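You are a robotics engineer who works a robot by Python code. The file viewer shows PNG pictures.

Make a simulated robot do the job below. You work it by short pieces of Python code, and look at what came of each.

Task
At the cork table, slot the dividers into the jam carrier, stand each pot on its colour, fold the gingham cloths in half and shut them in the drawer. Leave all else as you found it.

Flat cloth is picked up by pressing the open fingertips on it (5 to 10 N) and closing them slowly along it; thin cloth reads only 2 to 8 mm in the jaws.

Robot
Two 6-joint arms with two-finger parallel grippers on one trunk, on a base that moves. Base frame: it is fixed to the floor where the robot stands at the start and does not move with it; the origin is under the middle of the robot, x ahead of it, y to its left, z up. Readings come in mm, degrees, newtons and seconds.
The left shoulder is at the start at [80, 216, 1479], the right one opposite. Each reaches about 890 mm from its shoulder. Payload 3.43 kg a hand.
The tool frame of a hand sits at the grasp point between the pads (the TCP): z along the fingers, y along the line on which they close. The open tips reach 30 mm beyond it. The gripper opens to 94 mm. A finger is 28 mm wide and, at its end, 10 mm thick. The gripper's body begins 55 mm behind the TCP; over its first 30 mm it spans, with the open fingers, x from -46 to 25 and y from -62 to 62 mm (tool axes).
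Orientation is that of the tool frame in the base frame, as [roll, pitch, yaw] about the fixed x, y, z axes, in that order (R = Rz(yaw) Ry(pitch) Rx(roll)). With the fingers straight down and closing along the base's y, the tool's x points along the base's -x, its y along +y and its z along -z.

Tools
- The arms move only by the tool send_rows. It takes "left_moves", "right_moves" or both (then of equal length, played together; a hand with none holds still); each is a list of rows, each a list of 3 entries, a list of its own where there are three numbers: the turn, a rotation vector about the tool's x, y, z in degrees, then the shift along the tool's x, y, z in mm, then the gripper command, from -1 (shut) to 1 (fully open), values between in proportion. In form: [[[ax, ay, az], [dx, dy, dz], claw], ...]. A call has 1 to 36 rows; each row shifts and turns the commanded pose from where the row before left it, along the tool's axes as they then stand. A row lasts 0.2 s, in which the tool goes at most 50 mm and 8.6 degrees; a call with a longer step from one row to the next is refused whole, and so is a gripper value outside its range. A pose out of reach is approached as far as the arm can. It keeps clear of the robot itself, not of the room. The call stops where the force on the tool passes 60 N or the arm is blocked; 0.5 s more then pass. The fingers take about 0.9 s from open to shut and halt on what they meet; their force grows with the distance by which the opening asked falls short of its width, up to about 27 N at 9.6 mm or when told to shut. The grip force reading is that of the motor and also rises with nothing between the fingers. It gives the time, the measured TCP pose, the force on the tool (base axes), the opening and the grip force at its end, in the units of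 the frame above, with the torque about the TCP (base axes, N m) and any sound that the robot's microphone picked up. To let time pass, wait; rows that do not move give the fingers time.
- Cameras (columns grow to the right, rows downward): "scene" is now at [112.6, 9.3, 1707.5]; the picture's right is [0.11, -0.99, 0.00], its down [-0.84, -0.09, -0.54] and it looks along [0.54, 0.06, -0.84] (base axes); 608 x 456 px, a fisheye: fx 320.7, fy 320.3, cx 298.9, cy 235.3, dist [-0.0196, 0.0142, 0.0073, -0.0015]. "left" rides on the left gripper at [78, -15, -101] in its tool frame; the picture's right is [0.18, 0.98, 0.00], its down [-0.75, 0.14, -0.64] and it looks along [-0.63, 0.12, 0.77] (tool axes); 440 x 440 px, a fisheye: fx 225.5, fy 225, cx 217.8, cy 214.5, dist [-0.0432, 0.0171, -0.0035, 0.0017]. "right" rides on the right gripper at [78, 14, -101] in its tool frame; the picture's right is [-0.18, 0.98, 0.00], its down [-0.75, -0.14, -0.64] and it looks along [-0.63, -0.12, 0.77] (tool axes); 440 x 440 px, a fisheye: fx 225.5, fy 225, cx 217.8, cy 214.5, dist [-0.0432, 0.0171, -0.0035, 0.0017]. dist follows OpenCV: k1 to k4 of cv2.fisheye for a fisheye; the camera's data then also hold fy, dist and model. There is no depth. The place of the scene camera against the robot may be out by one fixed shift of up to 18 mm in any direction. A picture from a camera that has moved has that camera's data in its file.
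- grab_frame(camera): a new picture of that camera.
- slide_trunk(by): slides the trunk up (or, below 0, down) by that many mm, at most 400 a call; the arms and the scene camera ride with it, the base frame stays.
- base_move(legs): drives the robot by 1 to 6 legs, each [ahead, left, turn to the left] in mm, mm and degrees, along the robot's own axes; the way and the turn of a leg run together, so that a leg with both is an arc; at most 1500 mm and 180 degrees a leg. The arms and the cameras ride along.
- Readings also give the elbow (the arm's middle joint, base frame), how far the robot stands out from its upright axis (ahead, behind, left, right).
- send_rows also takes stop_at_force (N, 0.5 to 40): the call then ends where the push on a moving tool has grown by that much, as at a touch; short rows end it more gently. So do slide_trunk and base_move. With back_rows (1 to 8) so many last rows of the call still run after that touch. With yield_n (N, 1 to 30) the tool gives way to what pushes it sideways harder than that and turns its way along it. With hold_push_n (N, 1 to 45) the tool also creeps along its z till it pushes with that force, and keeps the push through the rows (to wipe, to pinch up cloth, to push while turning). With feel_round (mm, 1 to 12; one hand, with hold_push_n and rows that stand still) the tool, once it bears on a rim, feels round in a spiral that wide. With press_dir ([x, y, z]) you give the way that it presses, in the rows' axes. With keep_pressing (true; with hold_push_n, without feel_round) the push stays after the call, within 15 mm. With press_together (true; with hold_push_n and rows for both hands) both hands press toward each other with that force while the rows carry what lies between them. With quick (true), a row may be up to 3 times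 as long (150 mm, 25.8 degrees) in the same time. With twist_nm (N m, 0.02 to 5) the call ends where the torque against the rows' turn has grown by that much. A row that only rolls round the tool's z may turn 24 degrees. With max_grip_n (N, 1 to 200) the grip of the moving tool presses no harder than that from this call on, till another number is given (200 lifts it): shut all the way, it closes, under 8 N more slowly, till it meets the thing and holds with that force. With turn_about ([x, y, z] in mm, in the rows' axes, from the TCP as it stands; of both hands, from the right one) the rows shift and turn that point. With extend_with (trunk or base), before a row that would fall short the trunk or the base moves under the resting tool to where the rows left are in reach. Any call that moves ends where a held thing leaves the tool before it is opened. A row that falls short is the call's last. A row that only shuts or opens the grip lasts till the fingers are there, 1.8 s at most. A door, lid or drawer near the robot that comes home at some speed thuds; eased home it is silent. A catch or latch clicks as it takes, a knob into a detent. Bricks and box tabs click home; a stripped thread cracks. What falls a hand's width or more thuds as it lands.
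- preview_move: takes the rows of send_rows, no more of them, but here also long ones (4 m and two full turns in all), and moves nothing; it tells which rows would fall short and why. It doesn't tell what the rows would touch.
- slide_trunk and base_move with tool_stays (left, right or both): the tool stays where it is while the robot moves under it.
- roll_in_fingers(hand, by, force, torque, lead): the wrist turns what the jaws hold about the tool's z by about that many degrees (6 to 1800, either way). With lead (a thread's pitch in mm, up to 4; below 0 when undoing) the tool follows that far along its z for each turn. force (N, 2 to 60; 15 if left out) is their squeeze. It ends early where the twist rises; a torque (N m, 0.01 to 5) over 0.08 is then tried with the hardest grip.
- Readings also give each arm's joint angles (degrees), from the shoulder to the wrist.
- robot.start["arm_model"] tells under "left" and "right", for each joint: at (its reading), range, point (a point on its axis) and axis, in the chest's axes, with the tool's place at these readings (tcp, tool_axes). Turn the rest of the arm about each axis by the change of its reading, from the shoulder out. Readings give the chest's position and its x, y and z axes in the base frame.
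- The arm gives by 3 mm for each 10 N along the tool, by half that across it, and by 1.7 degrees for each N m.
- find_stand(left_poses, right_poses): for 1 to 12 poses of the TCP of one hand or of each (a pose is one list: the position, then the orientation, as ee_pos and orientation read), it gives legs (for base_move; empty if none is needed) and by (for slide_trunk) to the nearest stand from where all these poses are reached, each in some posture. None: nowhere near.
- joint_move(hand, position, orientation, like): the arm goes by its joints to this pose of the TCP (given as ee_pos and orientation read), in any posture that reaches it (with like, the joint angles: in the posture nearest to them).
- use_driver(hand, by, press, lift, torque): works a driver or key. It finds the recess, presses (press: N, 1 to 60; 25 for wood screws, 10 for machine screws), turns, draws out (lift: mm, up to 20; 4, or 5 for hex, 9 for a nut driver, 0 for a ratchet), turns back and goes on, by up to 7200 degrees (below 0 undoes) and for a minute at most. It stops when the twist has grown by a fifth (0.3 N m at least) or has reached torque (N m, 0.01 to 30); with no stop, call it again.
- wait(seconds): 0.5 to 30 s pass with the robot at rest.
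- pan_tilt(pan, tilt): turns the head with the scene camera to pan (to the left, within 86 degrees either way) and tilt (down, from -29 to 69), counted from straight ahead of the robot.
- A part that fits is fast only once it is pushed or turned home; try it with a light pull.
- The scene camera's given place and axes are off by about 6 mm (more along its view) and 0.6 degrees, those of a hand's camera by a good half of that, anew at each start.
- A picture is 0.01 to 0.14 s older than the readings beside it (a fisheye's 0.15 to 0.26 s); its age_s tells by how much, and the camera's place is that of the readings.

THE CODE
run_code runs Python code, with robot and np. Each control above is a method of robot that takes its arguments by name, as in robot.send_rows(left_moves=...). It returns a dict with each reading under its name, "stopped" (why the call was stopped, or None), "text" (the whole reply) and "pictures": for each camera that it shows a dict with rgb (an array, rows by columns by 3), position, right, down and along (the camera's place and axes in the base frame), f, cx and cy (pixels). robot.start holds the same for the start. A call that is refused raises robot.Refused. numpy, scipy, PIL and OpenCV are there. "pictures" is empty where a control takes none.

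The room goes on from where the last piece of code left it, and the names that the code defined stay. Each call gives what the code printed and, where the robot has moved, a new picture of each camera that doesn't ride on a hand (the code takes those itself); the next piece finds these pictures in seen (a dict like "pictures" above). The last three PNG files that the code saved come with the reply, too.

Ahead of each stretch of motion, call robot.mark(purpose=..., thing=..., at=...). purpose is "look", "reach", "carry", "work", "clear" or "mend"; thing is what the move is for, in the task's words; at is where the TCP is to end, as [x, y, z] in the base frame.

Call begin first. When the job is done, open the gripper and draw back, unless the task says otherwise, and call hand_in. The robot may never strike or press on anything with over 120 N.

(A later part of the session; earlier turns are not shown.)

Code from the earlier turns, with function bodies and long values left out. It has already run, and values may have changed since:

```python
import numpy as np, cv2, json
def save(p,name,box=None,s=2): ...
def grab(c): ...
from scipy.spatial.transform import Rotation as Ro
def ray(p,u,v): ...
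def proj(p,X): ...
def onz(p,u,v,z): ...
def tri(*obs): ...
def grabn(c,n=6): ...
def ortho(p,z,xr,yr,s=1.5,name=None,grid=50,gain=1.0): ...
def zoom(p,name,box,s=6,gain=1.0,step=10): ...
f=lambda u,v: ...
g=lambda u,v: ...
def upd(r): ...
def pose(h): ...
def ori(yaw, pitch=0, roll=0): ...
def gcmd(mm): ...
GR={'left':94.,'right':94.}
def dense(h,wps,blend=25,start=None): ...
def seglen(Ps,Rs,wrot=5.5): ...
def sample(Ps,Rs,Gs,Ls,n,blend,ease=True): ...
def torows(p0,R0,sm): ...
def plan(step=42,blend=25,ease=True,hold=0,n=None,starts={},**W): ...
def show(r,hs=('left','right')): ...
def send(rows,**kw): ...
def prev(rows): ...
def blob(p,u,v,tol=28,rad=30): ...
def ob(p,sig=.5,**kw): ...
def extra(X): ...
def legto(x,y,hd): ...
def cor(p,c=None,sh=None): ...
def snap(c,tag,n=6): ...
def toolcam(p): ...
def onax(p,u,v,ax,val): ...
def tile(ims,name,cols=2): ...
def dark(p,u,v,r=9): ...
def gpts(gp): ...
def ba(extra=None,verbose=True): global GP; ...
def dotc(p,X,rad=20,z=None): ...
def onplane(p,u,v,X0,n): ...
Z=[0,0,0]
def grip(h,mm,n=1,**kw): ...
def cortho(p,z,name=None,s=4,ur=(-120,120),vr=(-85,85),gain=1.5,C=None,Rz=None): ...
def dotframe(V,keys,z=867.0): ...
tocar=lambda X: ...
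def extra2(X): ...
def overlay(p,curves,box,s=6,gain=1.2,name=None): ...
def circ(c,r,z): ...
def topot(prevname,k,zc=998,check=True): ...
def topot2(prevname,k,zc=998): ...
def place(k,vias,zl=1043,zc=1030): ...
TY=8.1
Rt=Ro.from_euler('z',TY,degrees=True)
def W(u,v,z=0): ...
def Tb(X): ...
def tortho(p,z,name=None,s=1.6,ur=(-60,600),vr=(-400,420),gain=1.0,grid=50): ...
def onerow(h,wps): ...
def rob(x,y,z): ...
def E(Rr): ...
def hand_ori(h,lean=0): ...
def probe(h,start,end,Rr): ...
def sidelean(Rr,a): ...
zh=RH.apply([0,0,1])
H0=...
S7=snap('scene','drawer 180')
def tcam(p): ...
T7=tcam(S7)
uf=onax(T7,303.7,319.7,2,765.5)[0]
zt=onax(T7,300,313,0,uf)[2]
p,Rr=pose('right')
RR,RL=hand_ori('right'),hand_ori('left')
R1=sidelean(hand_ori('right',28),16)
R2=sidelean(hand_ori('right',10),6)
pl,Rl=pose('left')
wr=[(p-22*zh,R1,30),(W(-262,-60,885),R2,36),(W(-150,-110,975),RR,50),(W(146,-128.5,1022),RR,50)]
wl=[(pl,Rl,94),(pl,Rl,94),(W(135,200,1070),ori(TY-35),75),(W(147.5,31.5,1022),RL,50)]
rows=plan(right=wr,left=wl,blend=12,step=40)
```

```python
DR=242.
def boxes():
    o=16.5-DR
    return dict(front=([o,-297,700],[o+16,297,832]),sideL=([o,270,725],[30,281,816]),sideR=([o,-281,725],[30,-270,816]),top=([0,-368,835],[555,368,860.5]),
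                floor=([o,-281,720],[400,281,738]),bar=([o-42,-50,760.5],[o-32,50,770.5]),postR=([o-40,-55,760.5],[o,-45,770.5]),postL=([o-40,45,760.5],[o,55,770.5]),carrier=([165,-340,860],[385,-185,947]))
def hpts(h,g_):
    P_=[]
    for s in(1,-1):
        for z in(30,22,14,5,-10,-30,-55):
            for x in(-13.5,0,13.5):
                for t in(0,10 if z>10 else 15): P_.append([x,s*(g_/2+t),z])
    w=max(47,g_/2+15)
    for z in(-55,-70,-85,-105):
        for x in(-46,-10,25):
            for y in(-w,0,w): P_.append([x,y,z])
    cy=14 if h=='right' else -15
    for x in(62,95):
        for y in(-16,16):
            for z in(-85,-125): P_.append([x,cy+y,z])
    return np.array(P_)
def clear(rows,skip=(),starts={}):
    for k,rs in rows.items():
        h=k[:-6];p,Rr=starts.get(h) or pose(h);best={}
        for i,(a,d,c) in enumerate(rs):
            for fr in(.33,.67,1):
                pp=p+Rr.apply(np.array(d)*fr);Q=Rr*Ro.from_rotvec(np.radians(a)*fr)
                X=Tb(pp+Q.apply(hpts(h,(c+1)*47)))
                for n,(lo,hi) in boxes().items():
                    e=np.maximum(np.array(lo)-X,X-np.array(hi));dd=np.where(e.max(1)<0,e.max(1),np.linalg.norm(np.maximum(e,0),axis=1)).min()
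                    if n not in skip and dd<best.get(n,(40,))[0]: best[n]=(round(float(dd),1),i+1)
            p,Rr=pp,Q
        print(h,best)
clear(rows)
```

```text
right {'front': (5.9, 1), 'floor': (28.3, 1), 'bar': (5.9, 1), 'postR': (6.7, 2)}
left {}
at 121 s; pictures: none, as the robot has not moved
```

```python
robot.mark(purpose='clear',thing='drawer handle',at=list(W(-262,-60,885)))
r=send({'right_moves':[[Z,list(pose('right')[1].inv().apply(Rt.apply([2,0,0]))),gcmd(12)],[Z,Z,gcmd(30)]]})
rows=plan(right=wr,left=wl,blend=12,step=40)
robot.mark(purpose='reach',thing='green cloth',at=list(W(146,-128.5,891)))
r=send(rows)
if r['stopped'] is None:
    r=upd(robot.slide_trunk(by=-112));show(r)
    for h in('left','right'): print(h,Tb(pose(h)[0]),np.degrees((pose(h)[1]*hand_ori(h).inv()).as_rotvec()))
    VA=snap('right','above green',3);LA=snap('left','above green',3)
    tile([zoom(LA,None,(0,0,440,440),1.8,step=1000),zoom(VA,None,(0,0,440,440),1.8,step=1000)],'a.png')
    tile([tortho(LA,861.5,None,2.2,(-20,320),(-200,120),grid=25),tortho(VA,861.5,None,2.2,(-20,320),(-200,120),grid=25)],'b.png')
```

```text
right pos [143.6, 131.7, 779.8] ori [-143.6, 16.2, -70.1] F [1.0, -0.6, 3.3] T [-0.18, 0.05, -0.03] gap 29.8 gf 0.0 q [-75.2, -31.4, 0.0, 80.3, -57.5, -30.8, 25.1]
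t 122.2 stopped None chest [-71.6, 192.3, 1503.8] base [-76.1, 196.8, 8.4] []
  >> right joints allow a turn about the tool's z of: [70.0, -200.0]
right pos [568.9, 89.8, 1023.6] ori [-179.8, 0.0, -82.2] F [-0.6, -0.9, 1.5] T [-0.12, -0.31, 0.09] gap 49.8 gf 0.0 q [-2.4, 31.4, 0.0, 68.0, 0.0, -99.2, -87.2]
left pos [548.8, 250.4, 1022.3] ori [-179.9, 0.0, 98.1] F [-2.6, -0.2, -1.6] T [-0.1, -0.29, 0.09] gap 50.3 gf 0.1 q [-24.5, 44.3, 0.0, 44.7, 0.0, -89.0, -65.6]
t 126.7 stopped None chest [-71.9, 192.5, 1503.8] base [-76.0, 196.9, 8.4] []
  >> left joints allow a turn about the tool's z of: [100.0, -230.0] | right joints allow a turn about the tool's z of: [260.0, -80.0]
left pos [549.5, 250.2, 910.4] ori [-179.9, 0.0, 98.2] F [-0.4, -0.3, -0.9] T [0.01, -0.02, 0.31] gap 50.3 gf 0.2 q [-24.4, 44.4, 0.0, 44.5, 0.0, -89.0, -65.6]
right pos [569.5, 90.4, 912.7] ori [-179.8, 0.0, -82.2] F [-0.8, -1.2, 0.7] T [0.13, -0.36, 0.15] gap 49.8 gf 0.0 q [-2.5, 31.5, 0.0, 68.2, 0.0, -99.4, -87.1]
t 128.6 stopped None chest [-71.8, 192.4, 1391.1] base [-75.9, 196.9, 8.4] []
left [147.4  31.7 910.4] [-0.   0.1  0.1]
right [ 144.7 -129.3  912.7] [ 0.  -0.2 -0.3]
at 129 s; pictures: scene, a.png, b.png
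```

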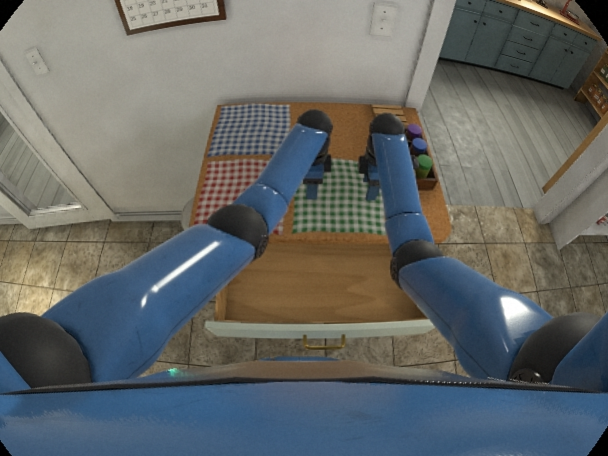

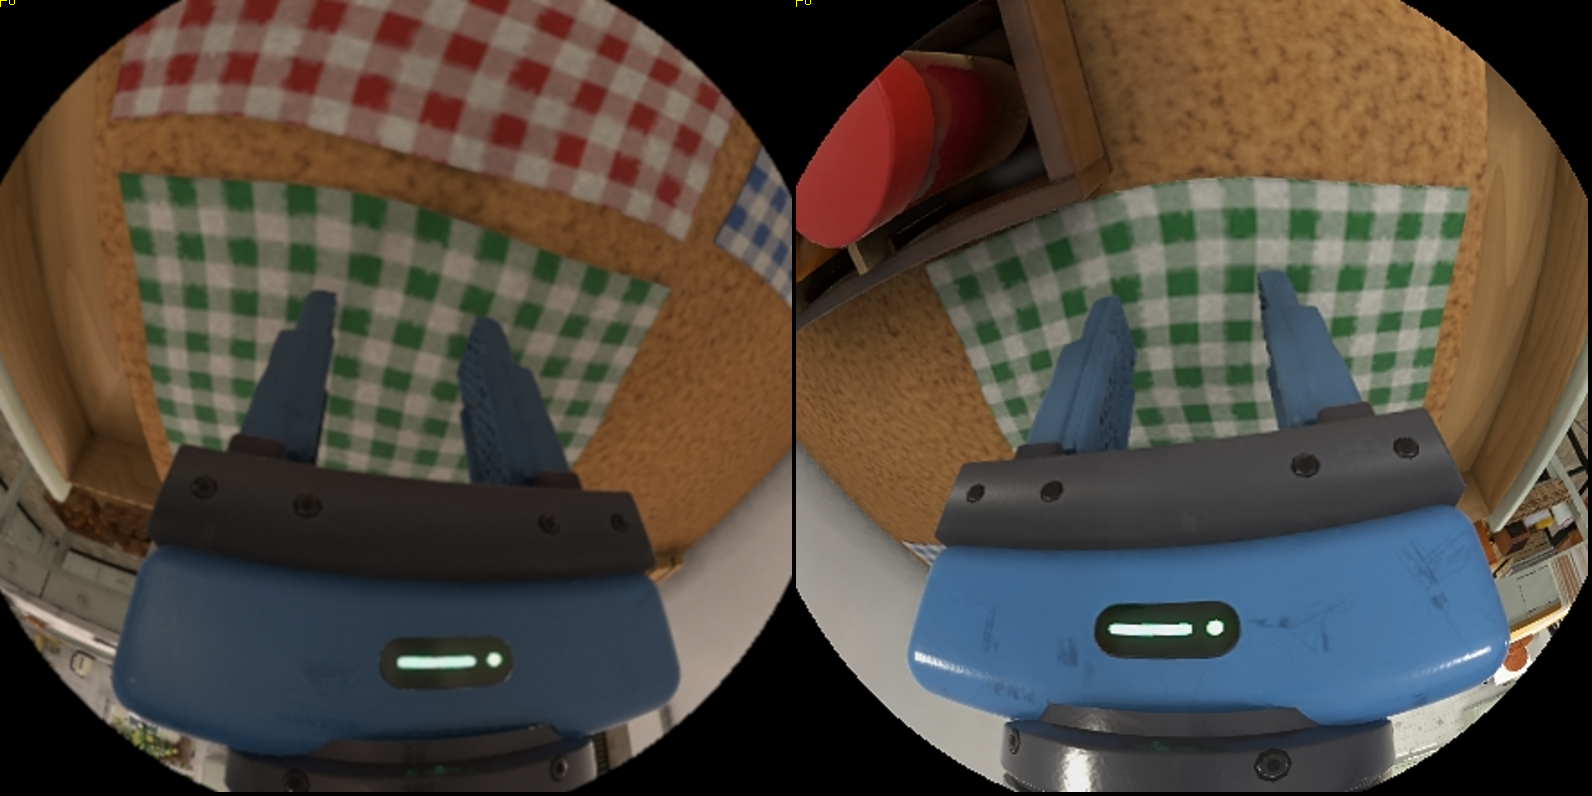

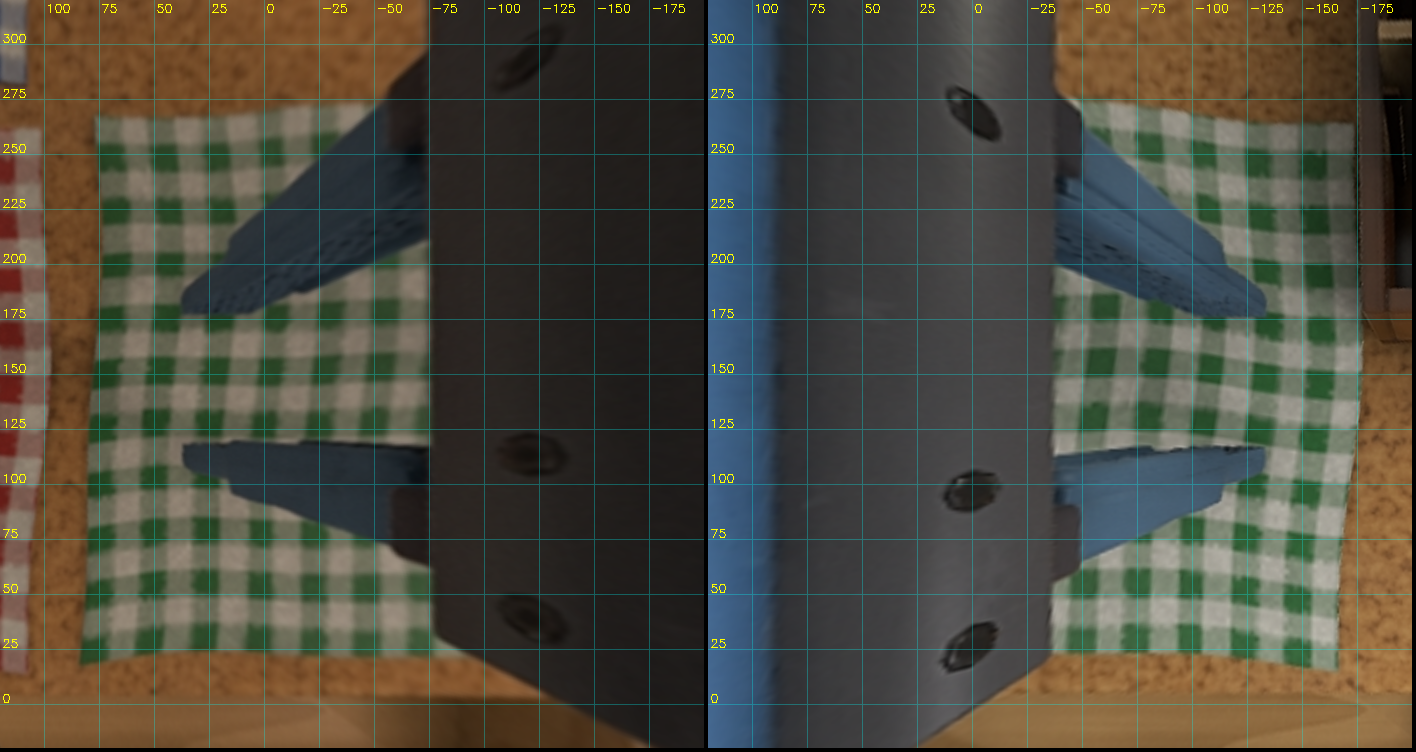

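```python
def pinch(pts,g0=50,zs=896,F=7):
    rows=plan(left=[(W(*pts['left'],zs),hand_ori('left'),g0)],right=[(W(*pts['right'],zs),hand_ori('right'),g0)],step=8,ease=False)
    r=send(rows)
    seq=[g0]*5+list(np.arange(g0-6,13,-6.0))+[0,0,0]
    rr=[[Z,Z,gcmd(x)] for x in seq]
    return send({'left_moves':rr,'right_moves':rr},hold_push_n=F)
def both(tag,s=1.8,name='a.png'):
    l,r_=snap('left',tag,3),snap('right',tag,3)
    tile([zoom(l,None,(0,0,440,300),s,1.2,step=1000),zoom(r_,None,(0,0,440,300),s,1.2,step=1000)],name);return l,r_
robot.mark(purpose='reach',thing='green cloth',at=list(W(143.3,-128.5,891)))
r=pinch(dict(left=(145,31.5),right=(143.3,-128.5)))
l,r_=both('green pinched')
S8=snap('scene','green pinched',3);zoom(S8,'b.png',(260,130,430,250),6,1.1);
```

```text
left pos [547.9, 249.7, 895.8] ori [-179.9, -0.1, 98.2] F [-0.3, -1.1, 0.0] T [0.24, 0.13, 0.09] gap 50.3 gf 0.1 q [-24.5, 44.6, 0.0, 41.6, 0.0, -86.3, -65.5]
right pos [567.2, 90.7, 895.1] ori [-179.8, 0.0, -81.7] F [1.4, -1.4, 0.9] T [0.08, -0.1, 0.02] gap 49.8 gf 0.2 q [-2.6, 30.9, 0.0, 66.0, 0.0, -96.7, -87.5]
t 129.7 stopped None chest [-71.4, 192.3, 1391.1] base [-75.9, 196.9, 8.4] []
  >> left joints allow a turn about the tool's z of: [100.0, -230.0] | right joints allow a turn about the tool's z of: [260.0, -80.0]
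left pos [547.0, 249.4, 891.5] ori [179.5, 0.3, 98.1] F [0.6, -0.4, 5.6] T [-0.01, 0.12, 0.19] gap 2.2 gf 24.9 q [-24.5, 44.3, 0.0, 41.2, 0.0, -85.0, -65.6]
right pos [567.1, 91.3, 891.5] ori [-179.7, -0.1, -81.8] F [-1.5, -1.7, 7.9] T [0.06, -0.16, 0.06] gap 4.8 gf 3.3 q [-2.7, 31.1, 0.0, 64.8, -0.1, -95.7, -87.4]
t 138.3 stopped None chest [-73.1, 192.4, 1391.1] base [-75.9, 196.9, 8.4] []
  >> left joints allow a turn about the tool's z of: [100.0, -230.0] | right joints allow a turn about the tool's z of: [260.0, -80.0]
at 138 s; pictures: scene, a.png, b.png
```

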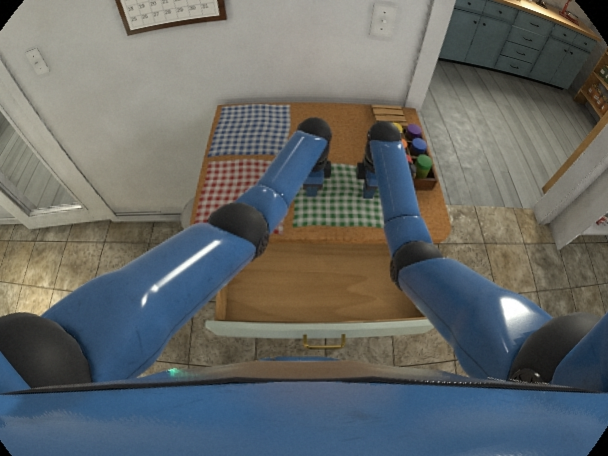

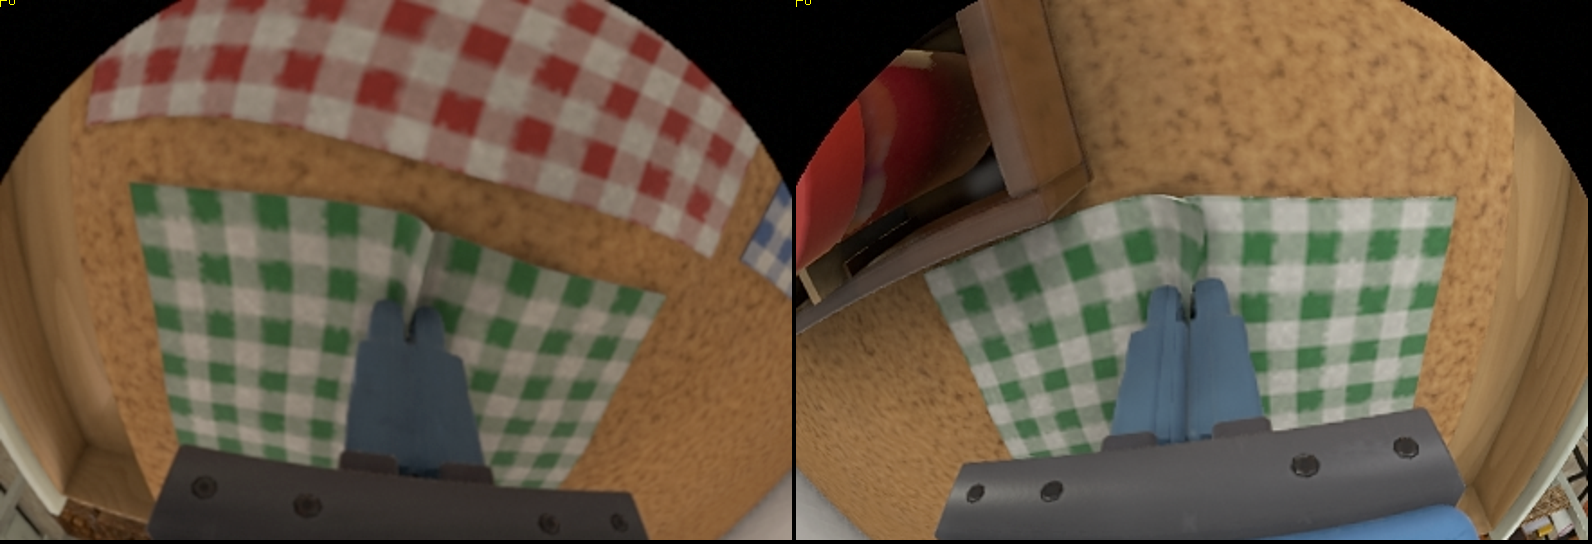

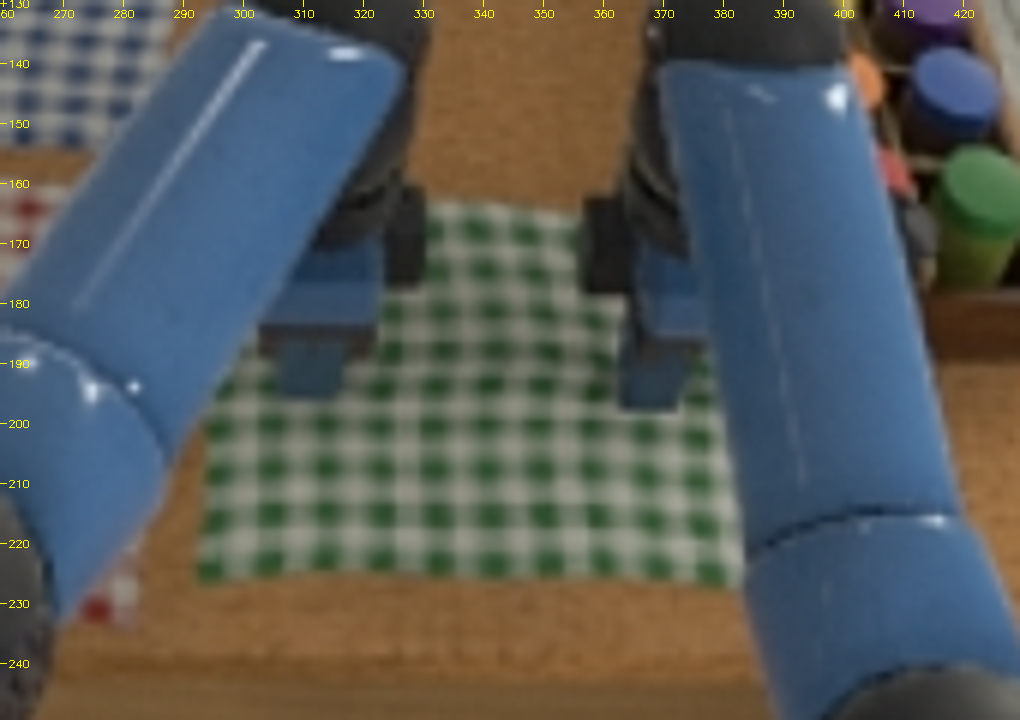

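```python
rr=robot.grab_frame(camera='right');print(rr['text']);print(r['text'])
tile([tortho(l,861.5,None,2.2,(-20,320),(-200,120),grid=25),tortho(r_,861.5,None,2.2,(-20,320),(-200,120),grid=25)],'b.png')
tile([zoom(l,None,(190,100,270,200),7,1.3),zoom(r_,None,(180,95,260,195),7,1.3)],'a.png')
```

```text
taken
time_s: 138.3
left_ee_pos: [547.0, 249.4, 891.5]
left_orientation: [179.5, 0.3, 98.1]
left_wrist_force: [0.6, -0.4, 5.6]
left_mean force: [-1.07, -0.41, 6.67]
left_torque: [-0.01, 0.12, 0.19]
left_finger_gap: 2.2
left_gripper_force: 24.9
left_joint angles: [-24.5, 44.3, 0.0, 41.2, 0.0, -85.0, -65.6]
left_elbow: [245.0, 338.0, 1158.0]
right_ee_pos: [567.1, 91.3, 891.5]
right_orientation: [-179.7, -0.1, -81.8]
right_wrist_force: [-1.5, -1.7, 7.9]
right_mean force: [-0.46, -1.98, 6.47]
right_torque: [0.06, -0.16, 0.06]
right_finger_gap: 4.8
right_gripper_force: 3.3
right_joint angles: [-2.7, 31.1, 0.0, 64.8, -0.1, -95.7, -87.4]
right_elbow: [253.0, 32.0, 1100.0]
left joints allow a turn about the tool's z of: [100.0, -230.0]
right joints allow a turn about the tool's z of: [260.0, -80.0]
trunk travel left (down, up): [-723.0, 117.0]
robot x, y, heading: [-75.9, 196.9, 8.4]
stands out: [670.0, 400.0, 370.0, 340.0]
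chest position: [-73.1, 192.4, 1391.1]
chest axes: [[0.9898, 0.1423, 0.0009], [-0.1423, 0.9898, -0.0002], [-0.001, 0.0, 1.0]]
head pan, tilt: [0.1, 62.0]
at 138 s; pictures: b.png, a.png
```

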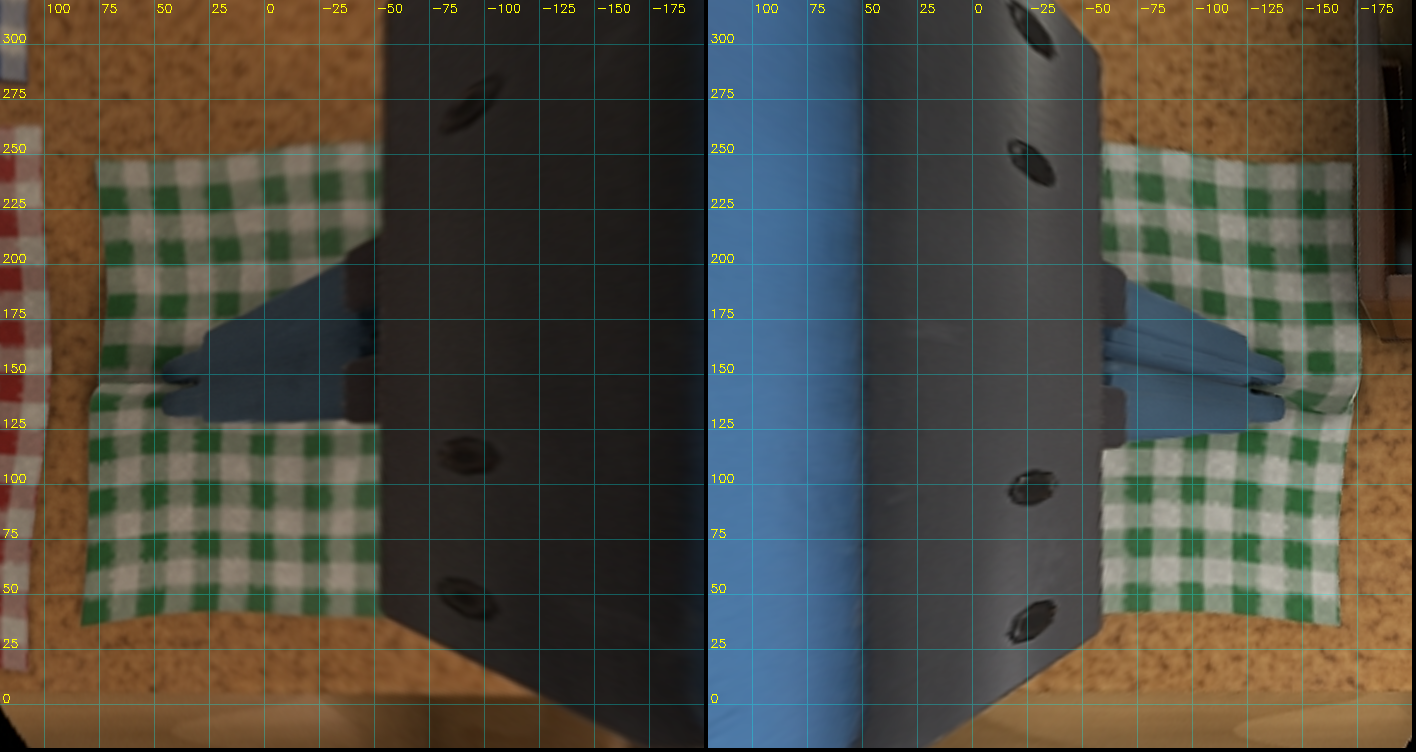

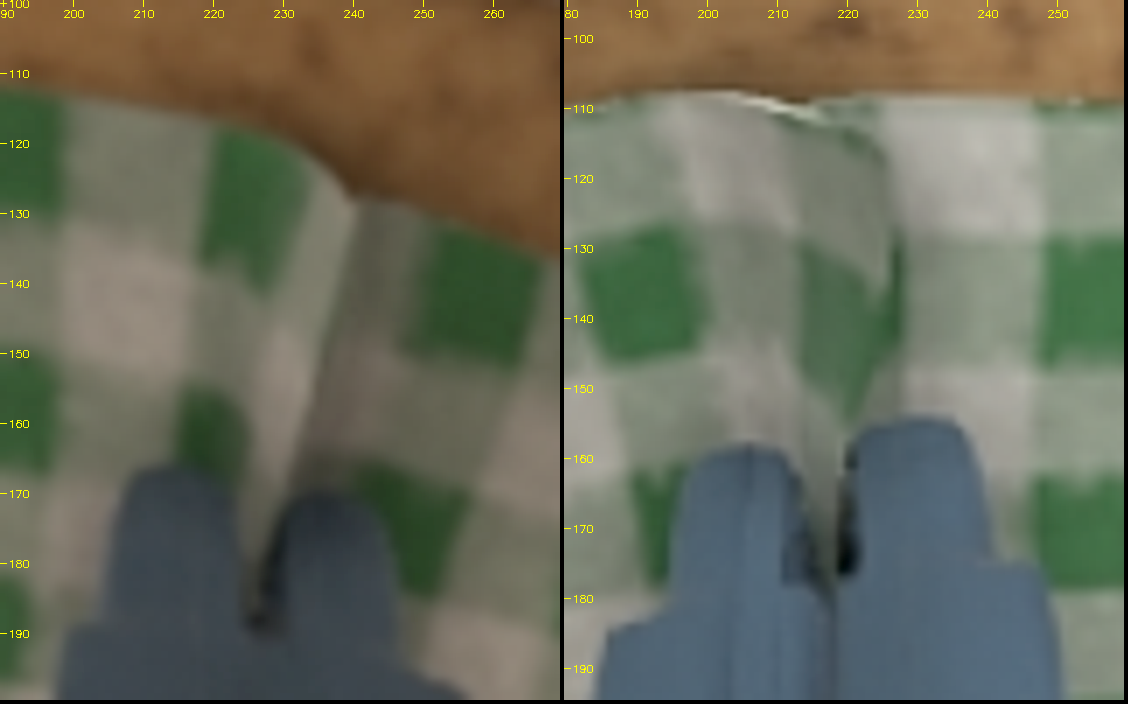

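```python
robot.mark(purpose='work',thing='green cloth',at=list(W(143.3,-128.5,1015)))
rr=[[Z,[0,0,-3],-1],[Z,[0,0,-5],-1],[Z,[0,0,-6],-1]]
r=send({'left_moves':rr,'right_moves':rr})
l,r_=both('green lift 12')
```

```text
left pos [546.8, 249.6, 902.2] ori [179.8, 0.2, 98.1] F [-0.1, -0.1, -0.3] T [0.05, 0.15, 0.07] gap 2.2 gf 24.1 q [-24.6, 43.7, 0.0, 44.5, 0.1, -87.9, -65.5]
right pos [567.5, 91.0, 901.9] ori [-179.8, -0.1, -81.8] F [-1.0, -0.4, 0.9] T [0.07, -0.38, -0.12] gap 2.2 gf 26.5 q [-2.6, 31.0, 0.0, 67.0, -0.1, -97.8, -87.4]
t 139.6 stopped None chest [-71.5, 192.3, 1391.1] base [-75.9, 196.9, 8.4] []
  >> left joints allow a turn about the tool's z of: [100.0, -230.0] | right joints allow a turn about the tool's z of: [260.0, -80.0]
at 140 s; pictures: scene, a.png
```

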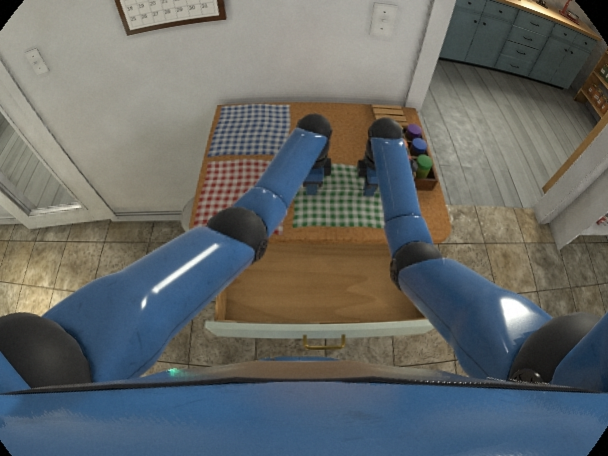

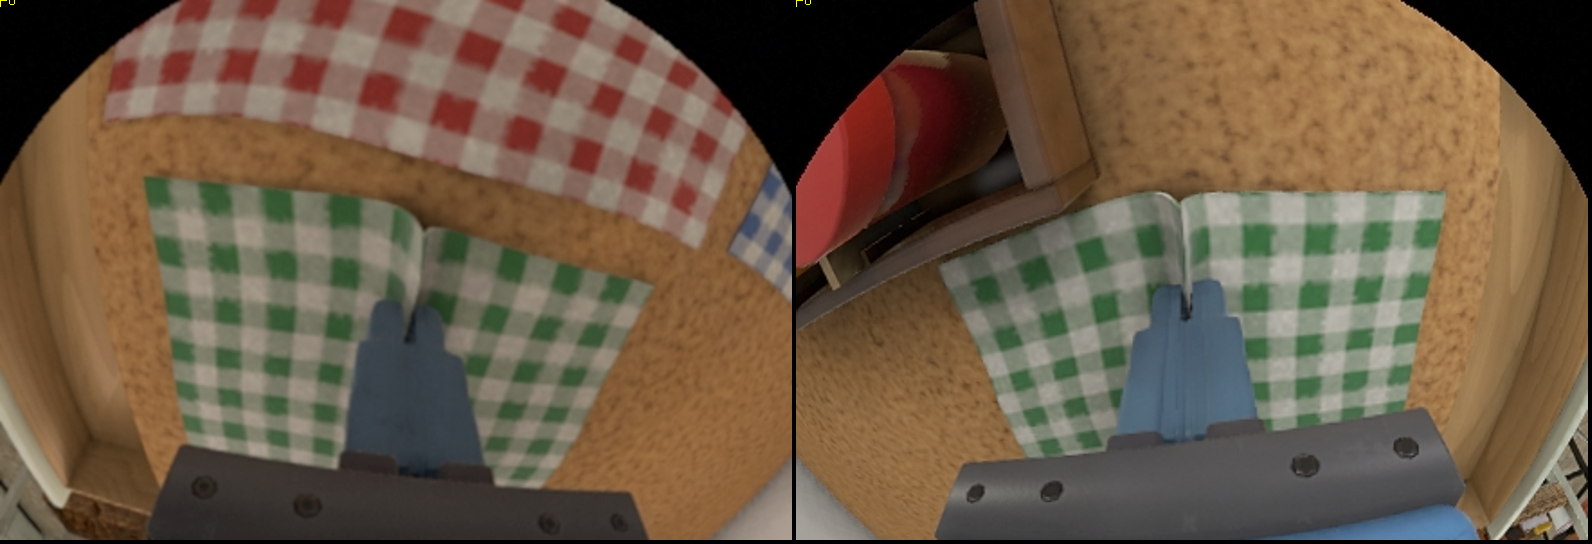

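```python
r=upd(robot.slide_trunk(by=110));show(r)
l,r_=both('green hanging')
S8=snap('scene','green hanging',3);zoom(S8,'b.png',(260,130,430,270),6,1.1);
```

```text
left pos [547.1, 249.8, 1011.2] ori [179.8, 0.2, 98.1] F [1.0, -0.8, -0.1] T [-0.03, 0.28, 0.23] gap 2.2 gf 25.1 q [-24.5, 43.6, 0.0, 44.4, 0.1, -87.8, -65.6]
right pos [567.9, 91.0, 1010.7] ori [-179.8, -0.1, -81.8] F [-0.4, 0.7, 0.6] T [-0.05, -0.08, 0.11] gap 2.2 gf 27.4 q [-2.6, 31.0, 0.0, 66.8, -0.1, -97.6, -87.4]
t 141.5 stopped None chest [-70.9, 192.4, 1501.3] base [-75.9, 196.9, 8.4] []
at 143 s; pictures: scene, a.png, b.png
```

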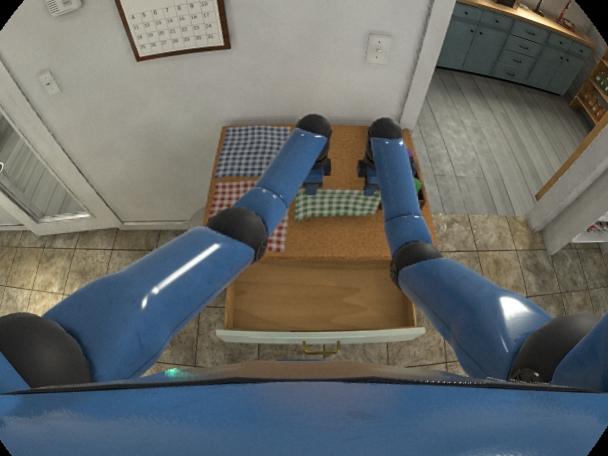

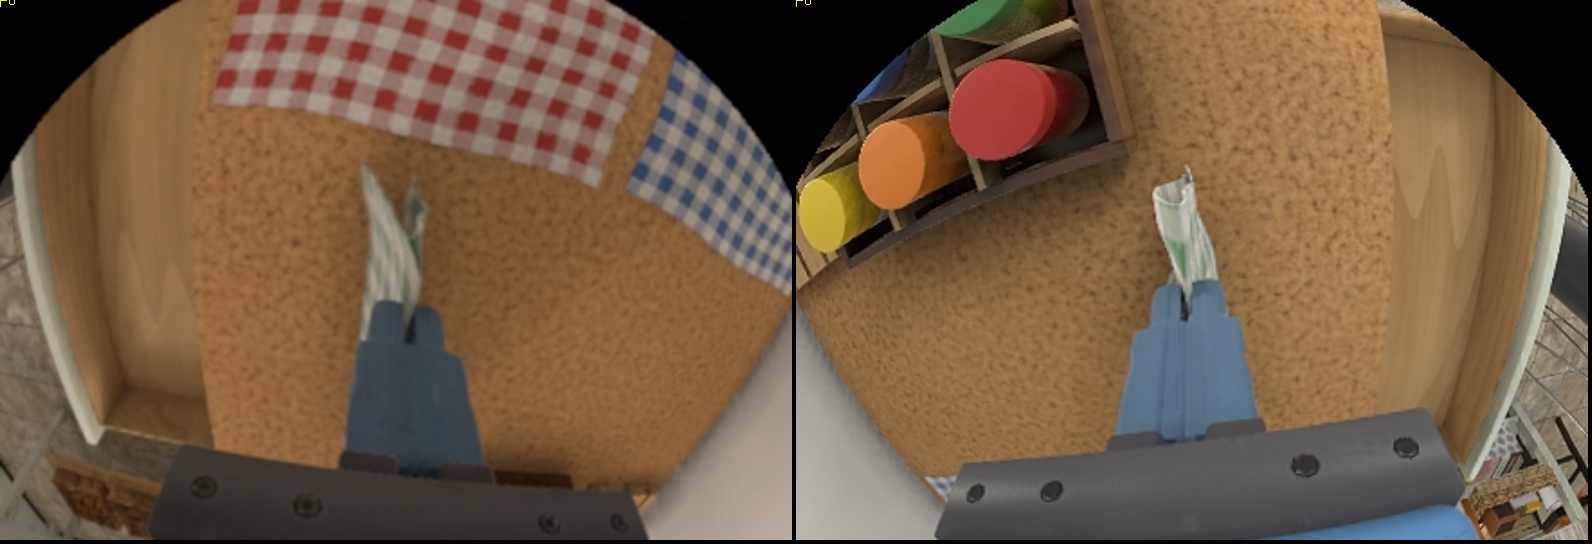

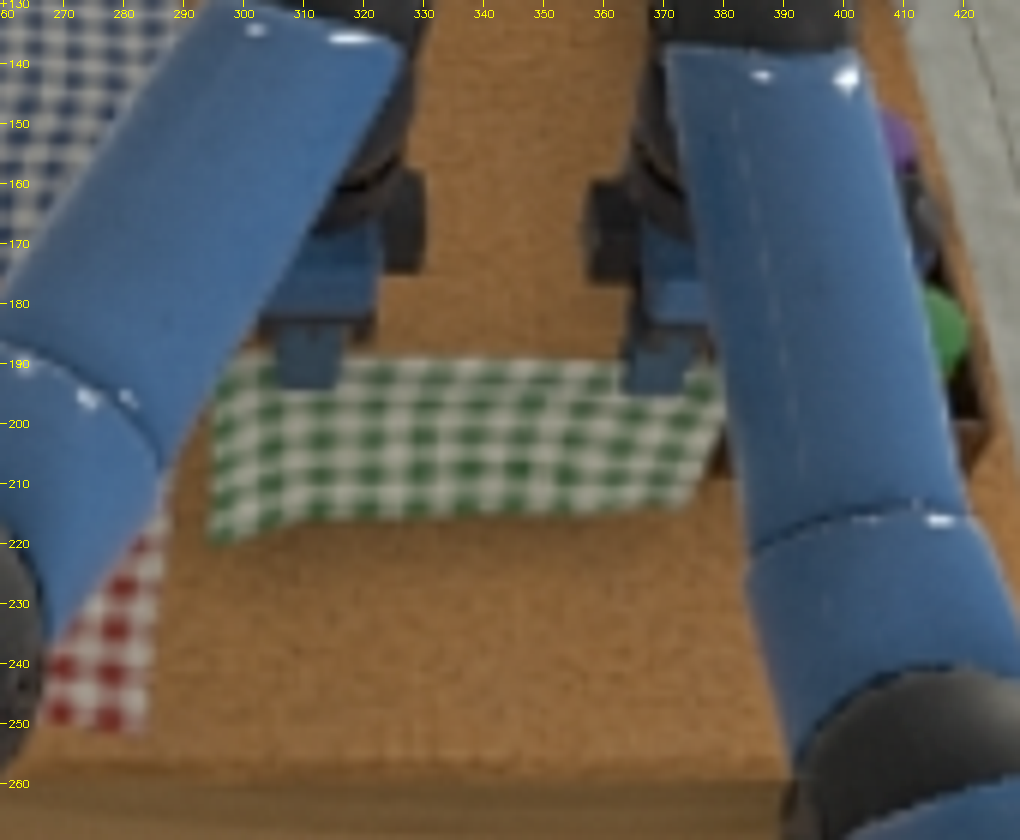

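```python
tile([zoom(l,None,(0,70,130,260),4.5,1.5),zoom(r_,None,(310,0,440,290),3,1.5)],'a.png')
Tl,Tr=tcam(l),tcam(r_)
tile([tortho(l,738,None,1.6,(-330,60),(-320,120),gain=1.4),tortho(r_,738,None,1.6,(-330,60),(-320,120),gain=1.4)],'b.png')
```

```text
at 143 s; pictures: a.png, b.png
```

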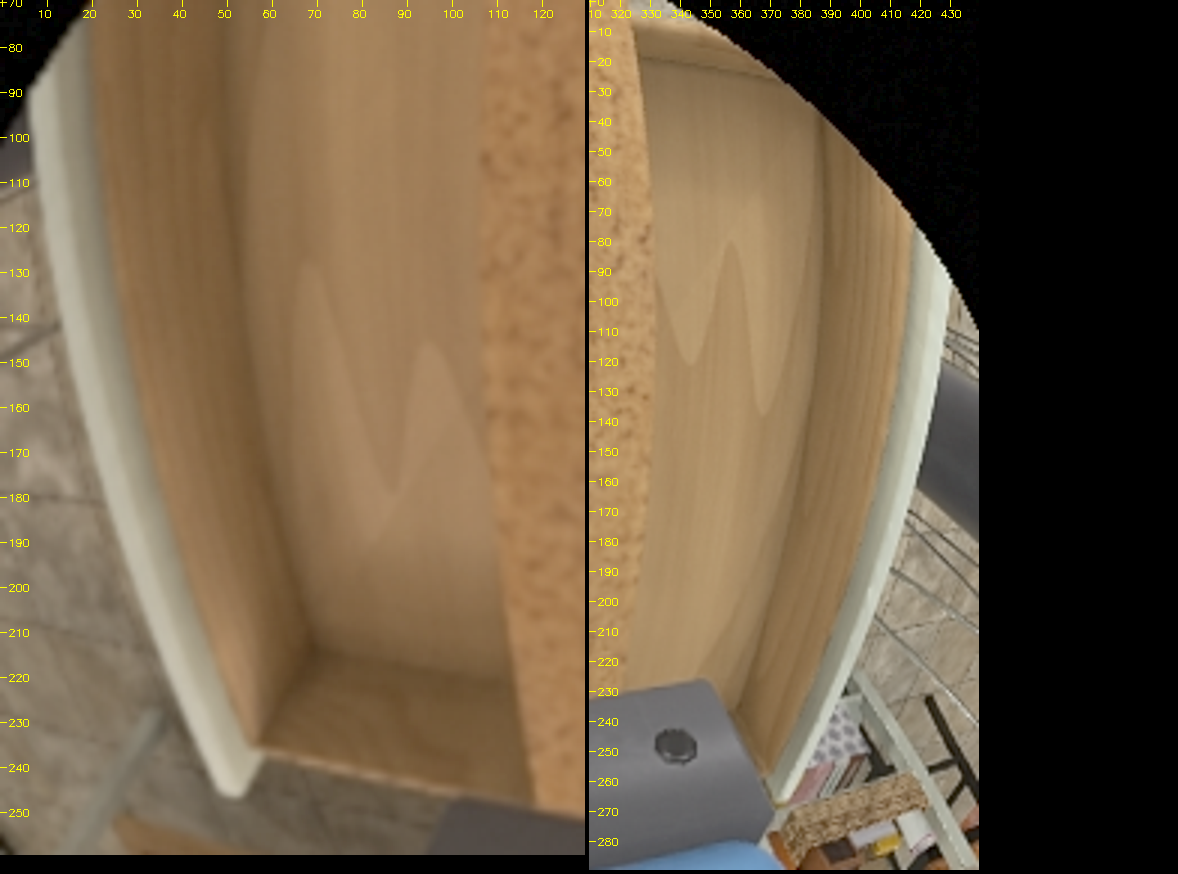

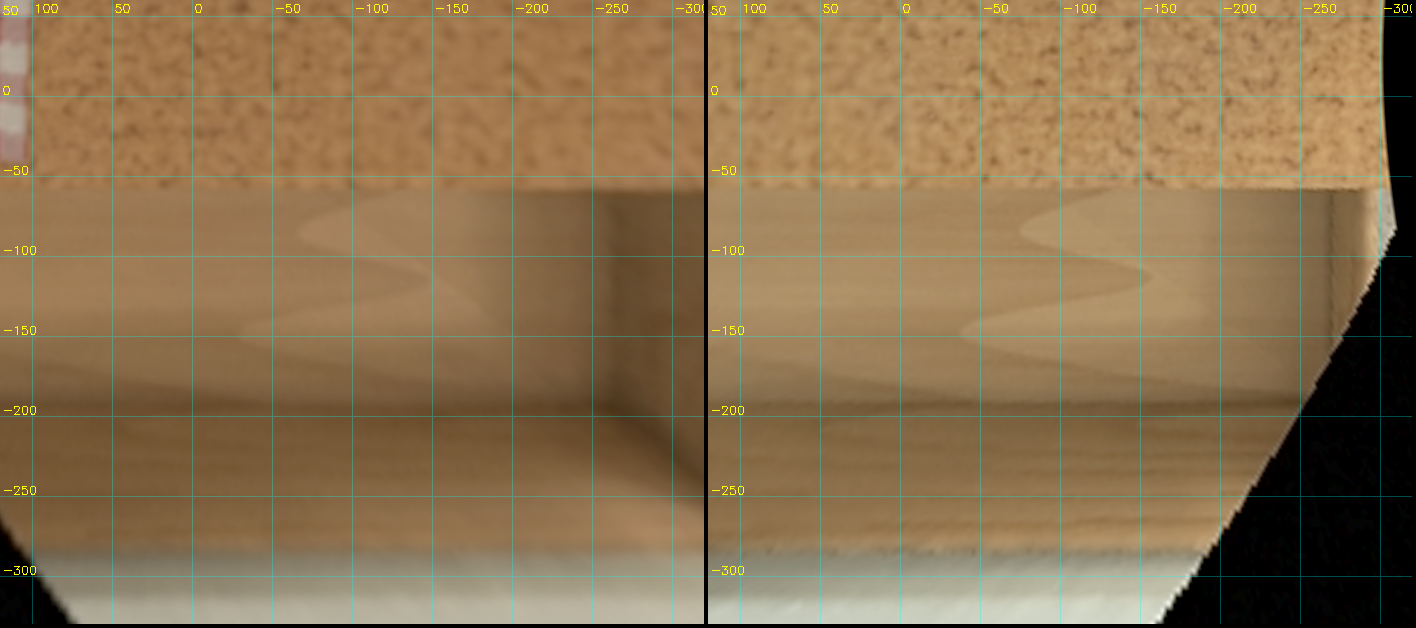

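```python
def boxes():
    o=16.5-DR
    return dict(front=([o,-297,700],[o+16,297,832]),boxfront=([o,-281,720],[o+25,281,816]),sideL=([o,270,725],[30,281,816]),sideR=([o,-281,725],[30,-270,816]),top=([0,-368,835],[555,368,860.5]),
                floor=([o,-281,720],[400,281,729]),bar=([o-42,-50,760.5],[o-32,50,770.5]),postR=([o-40,-55,760.5],[o,-45,770.5]),postL=([o-40,45,760.5],[o,55,770.5]),carrier=([165,-340,860],[385,-185,947]))
def pair(pts,g_=None,keep=True,**kw):
    # pts: (u,v,z) of the middle between the hands; the hands keep their spacing
    P_={h:pose(h) for h in('left','right')};m=(P_['left'][0]+P_['right'][0])/2
    w={}
    for h,(p,Rr) in P_.items():
        off=p-m;off[2]=0
        w[h]=[(W(*q[:3])+off,hand_ori(h),q[3] if len(q)>3 else g_) for q in pts]
    return plan(**w,**kw)
def mid(): return Tb((pose('left')[0]+pose('right')[0])/2)
m=mid();print(m)
VC=-130
rows=pair([(90,m[1]-8,m[2]),(-32,VC,m[2])],0,step=24,blend=30)
prev(rows);clear(rows)
robot.mark(purpose='carry',thing='green cloth',at=list(W(-150,VC-80,766)))
r=send(rows)
r=upd(robot.slide_trunk(by=-110));show(r)
l,r_=both('green over drawer')
S8=snap('scene','green over drawer',3);zoom(S8,'b.png',(270,200,470,350),5,1.1);
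rows=pair([(-32,VC,872),(-58,VC,856),(-150,VC,767)],0,step=14,blend=12)
prev(rows);clear(rows)
```

```text
[ 144.1  -48.4 1010.9]
every row is in reach
left {}
right {}
left pos [382.9, 143.7, 1012.7] ori [179.9, -0.3, 98.1] F [-1.1, -0.1, -0.6] T [-0.08, -0.18, 0.12] gap 2.2 gf 24.3 q [-42.3, 22.4, 0.0, 81.0, -0.3, -103.5, -47.9]
right pos [404.3, -14.7, 1012.6] ori [179.7, -0.1, -81.8] F [1.1, -1.0, 1.6] T [0.09, 0.16, 0.2] gap 2.2 gf 26.9 q [8.9, 3.1, 0.0, 107.4, -0.1, -110.7, -99.0]
t 146.4 stopped None chest [-71.5, 192.3, 1501.3] base [-75.9, 196.9, 8.4] []
  >> left joints allow a turn about the tool's z of: [120.0, -220.0] | right joints allow a turn about the tool's z of: [270.0, -70.0]
left pos [382.8, 143.8, 903.2] ori [179.9, -0.3, 98.1] F [-0.4, -1.9, -0.6] T [0.1, -0.04, 0.19] gap 2.2 gf 24.4 q [-42.3, 22.4, 0.0, 80.9, -0.3, -103.4, -47.9]
right pos [404.6, -14.8, 903.5] ori [179.8, -0.1, -81.8] F [-0.4, 0.2, 2.1] T [0.05, -0.08, 0.11] gap 2.2 gf 27.0 q [8.9, 3.1, 0.0, 107.3, -0.1, -110.7, -99.0]
t 148.3 stopped None chest [-71.8, 192.4, 1391.9] base [-75.9, 196.9, 8.4] []
every row is in reach
left {'top': (21.3, 3), 'floor': (8.0, 16), 'front': (12.9, 16), 'boxfront': (7.1, 16)}
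right {'top': (22.0, 3), 'floor': (8.0, 16), 'front': (12.1, 16), 'boxfront': (6.8, 16), 'sideR': (35.5, 16)}
at 149 s; pictures: scene, a.png, b.png
```

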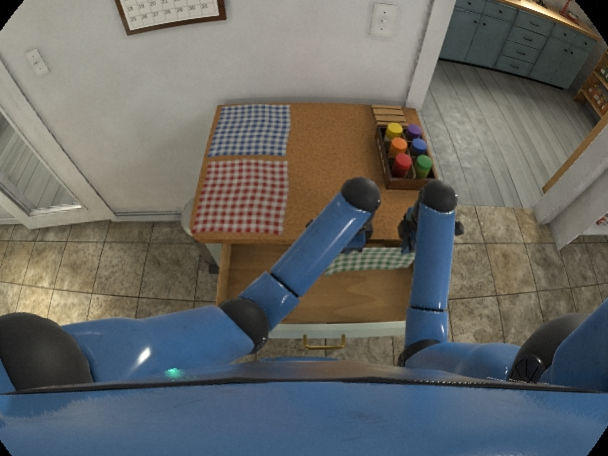

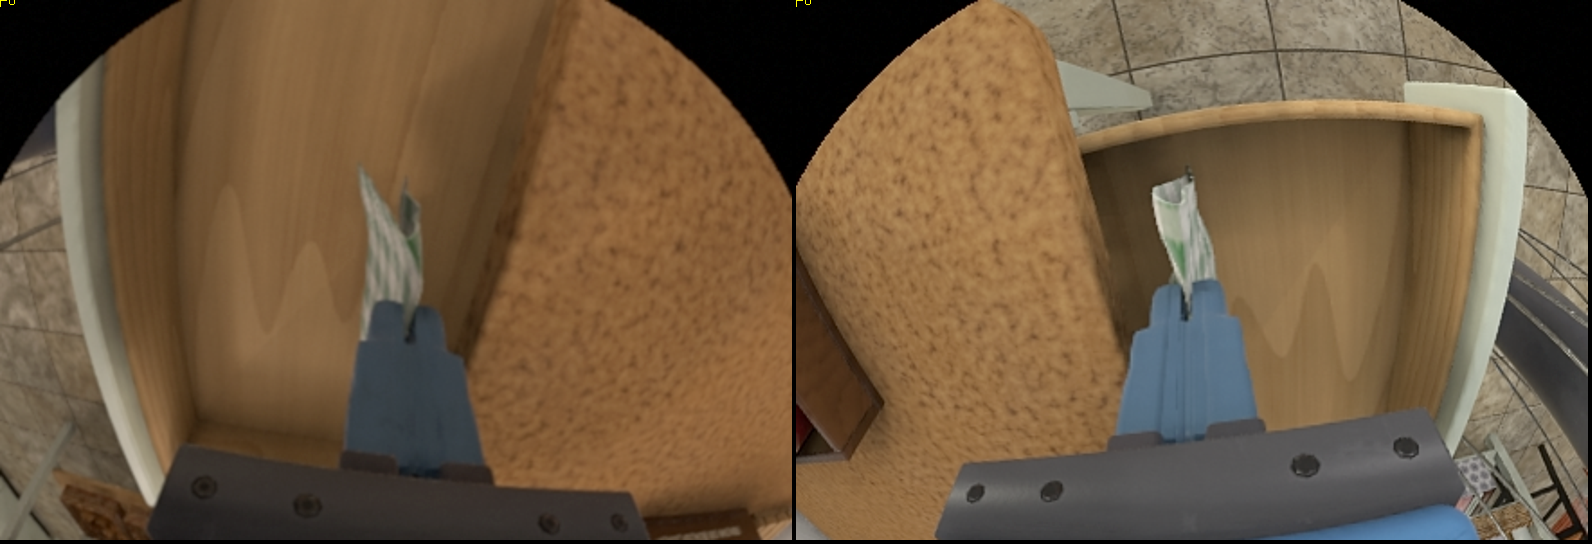

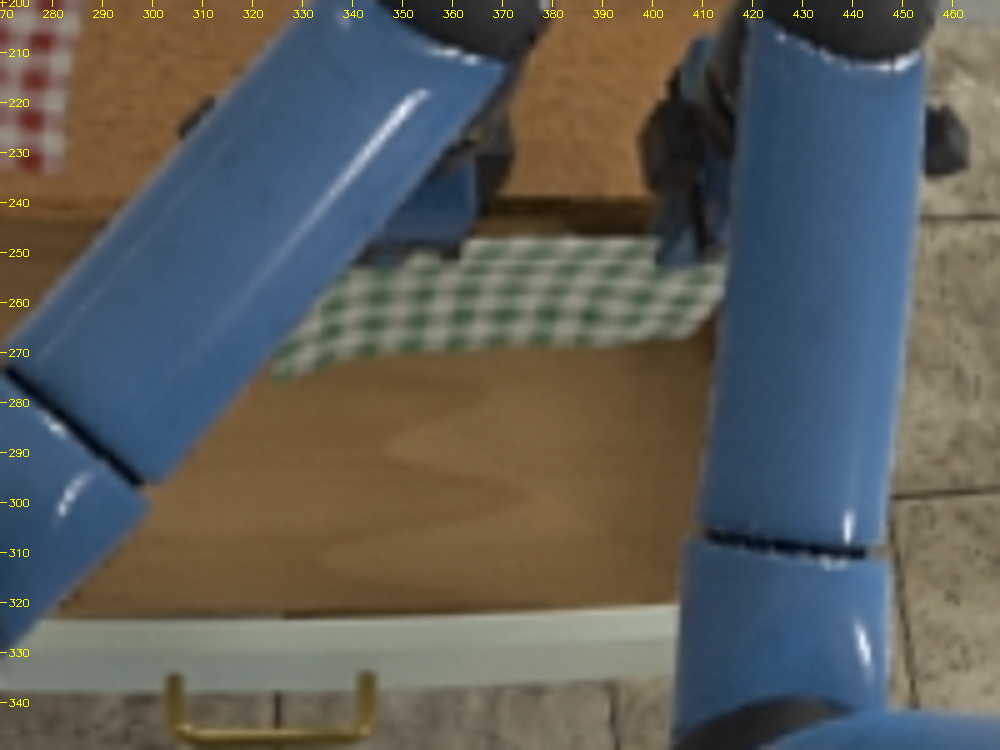

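```python
rows=pair([(-32,VC,867),(-74,VC,852),(-149,VC,767)],0,step=13,blend=10)
r=send(rows)
l,r_=both('green laid')
S8=snap('scene','green laid',3);zoom(S8,'b.png',(270,200,470,350),5,1.1);print(mid())
```

```text
left pos [266.9, 127.5, 766.9] ori [180.0, 0.1, 98.1] F [0.4, -1.0, 0.1] T [0.15, 0.32, 0.18] gap 2.2 gf 24.8 q [-53.1, 9.7, 0.0, 74.5, 0.0, -84.1, -37.0]
right pos [289.4, -30.4, 766.5] ori [179.8, -0.1, -81.8] F [0.3, 0.2, 1.5] T [-0.08, 0.0, 0.24] gap 2.2 gf 27.4 q [12.8, -15.4, 0.0, 101.1, -0.1, -85.8, -102.8]
t 152.5 stopped None chest [-71.8, 192.5, 1392.0] base [-75.9, 196.9, 8.4] []
  >> left joints allow a turn about the tool's z of: [130.0, -210.0] | right joints allow a turn about the tool's z of: [270.0, -70.0]
[-149.6 -129.7  766.7]
at 153 s; pictures: scene, a.png, b.png
```

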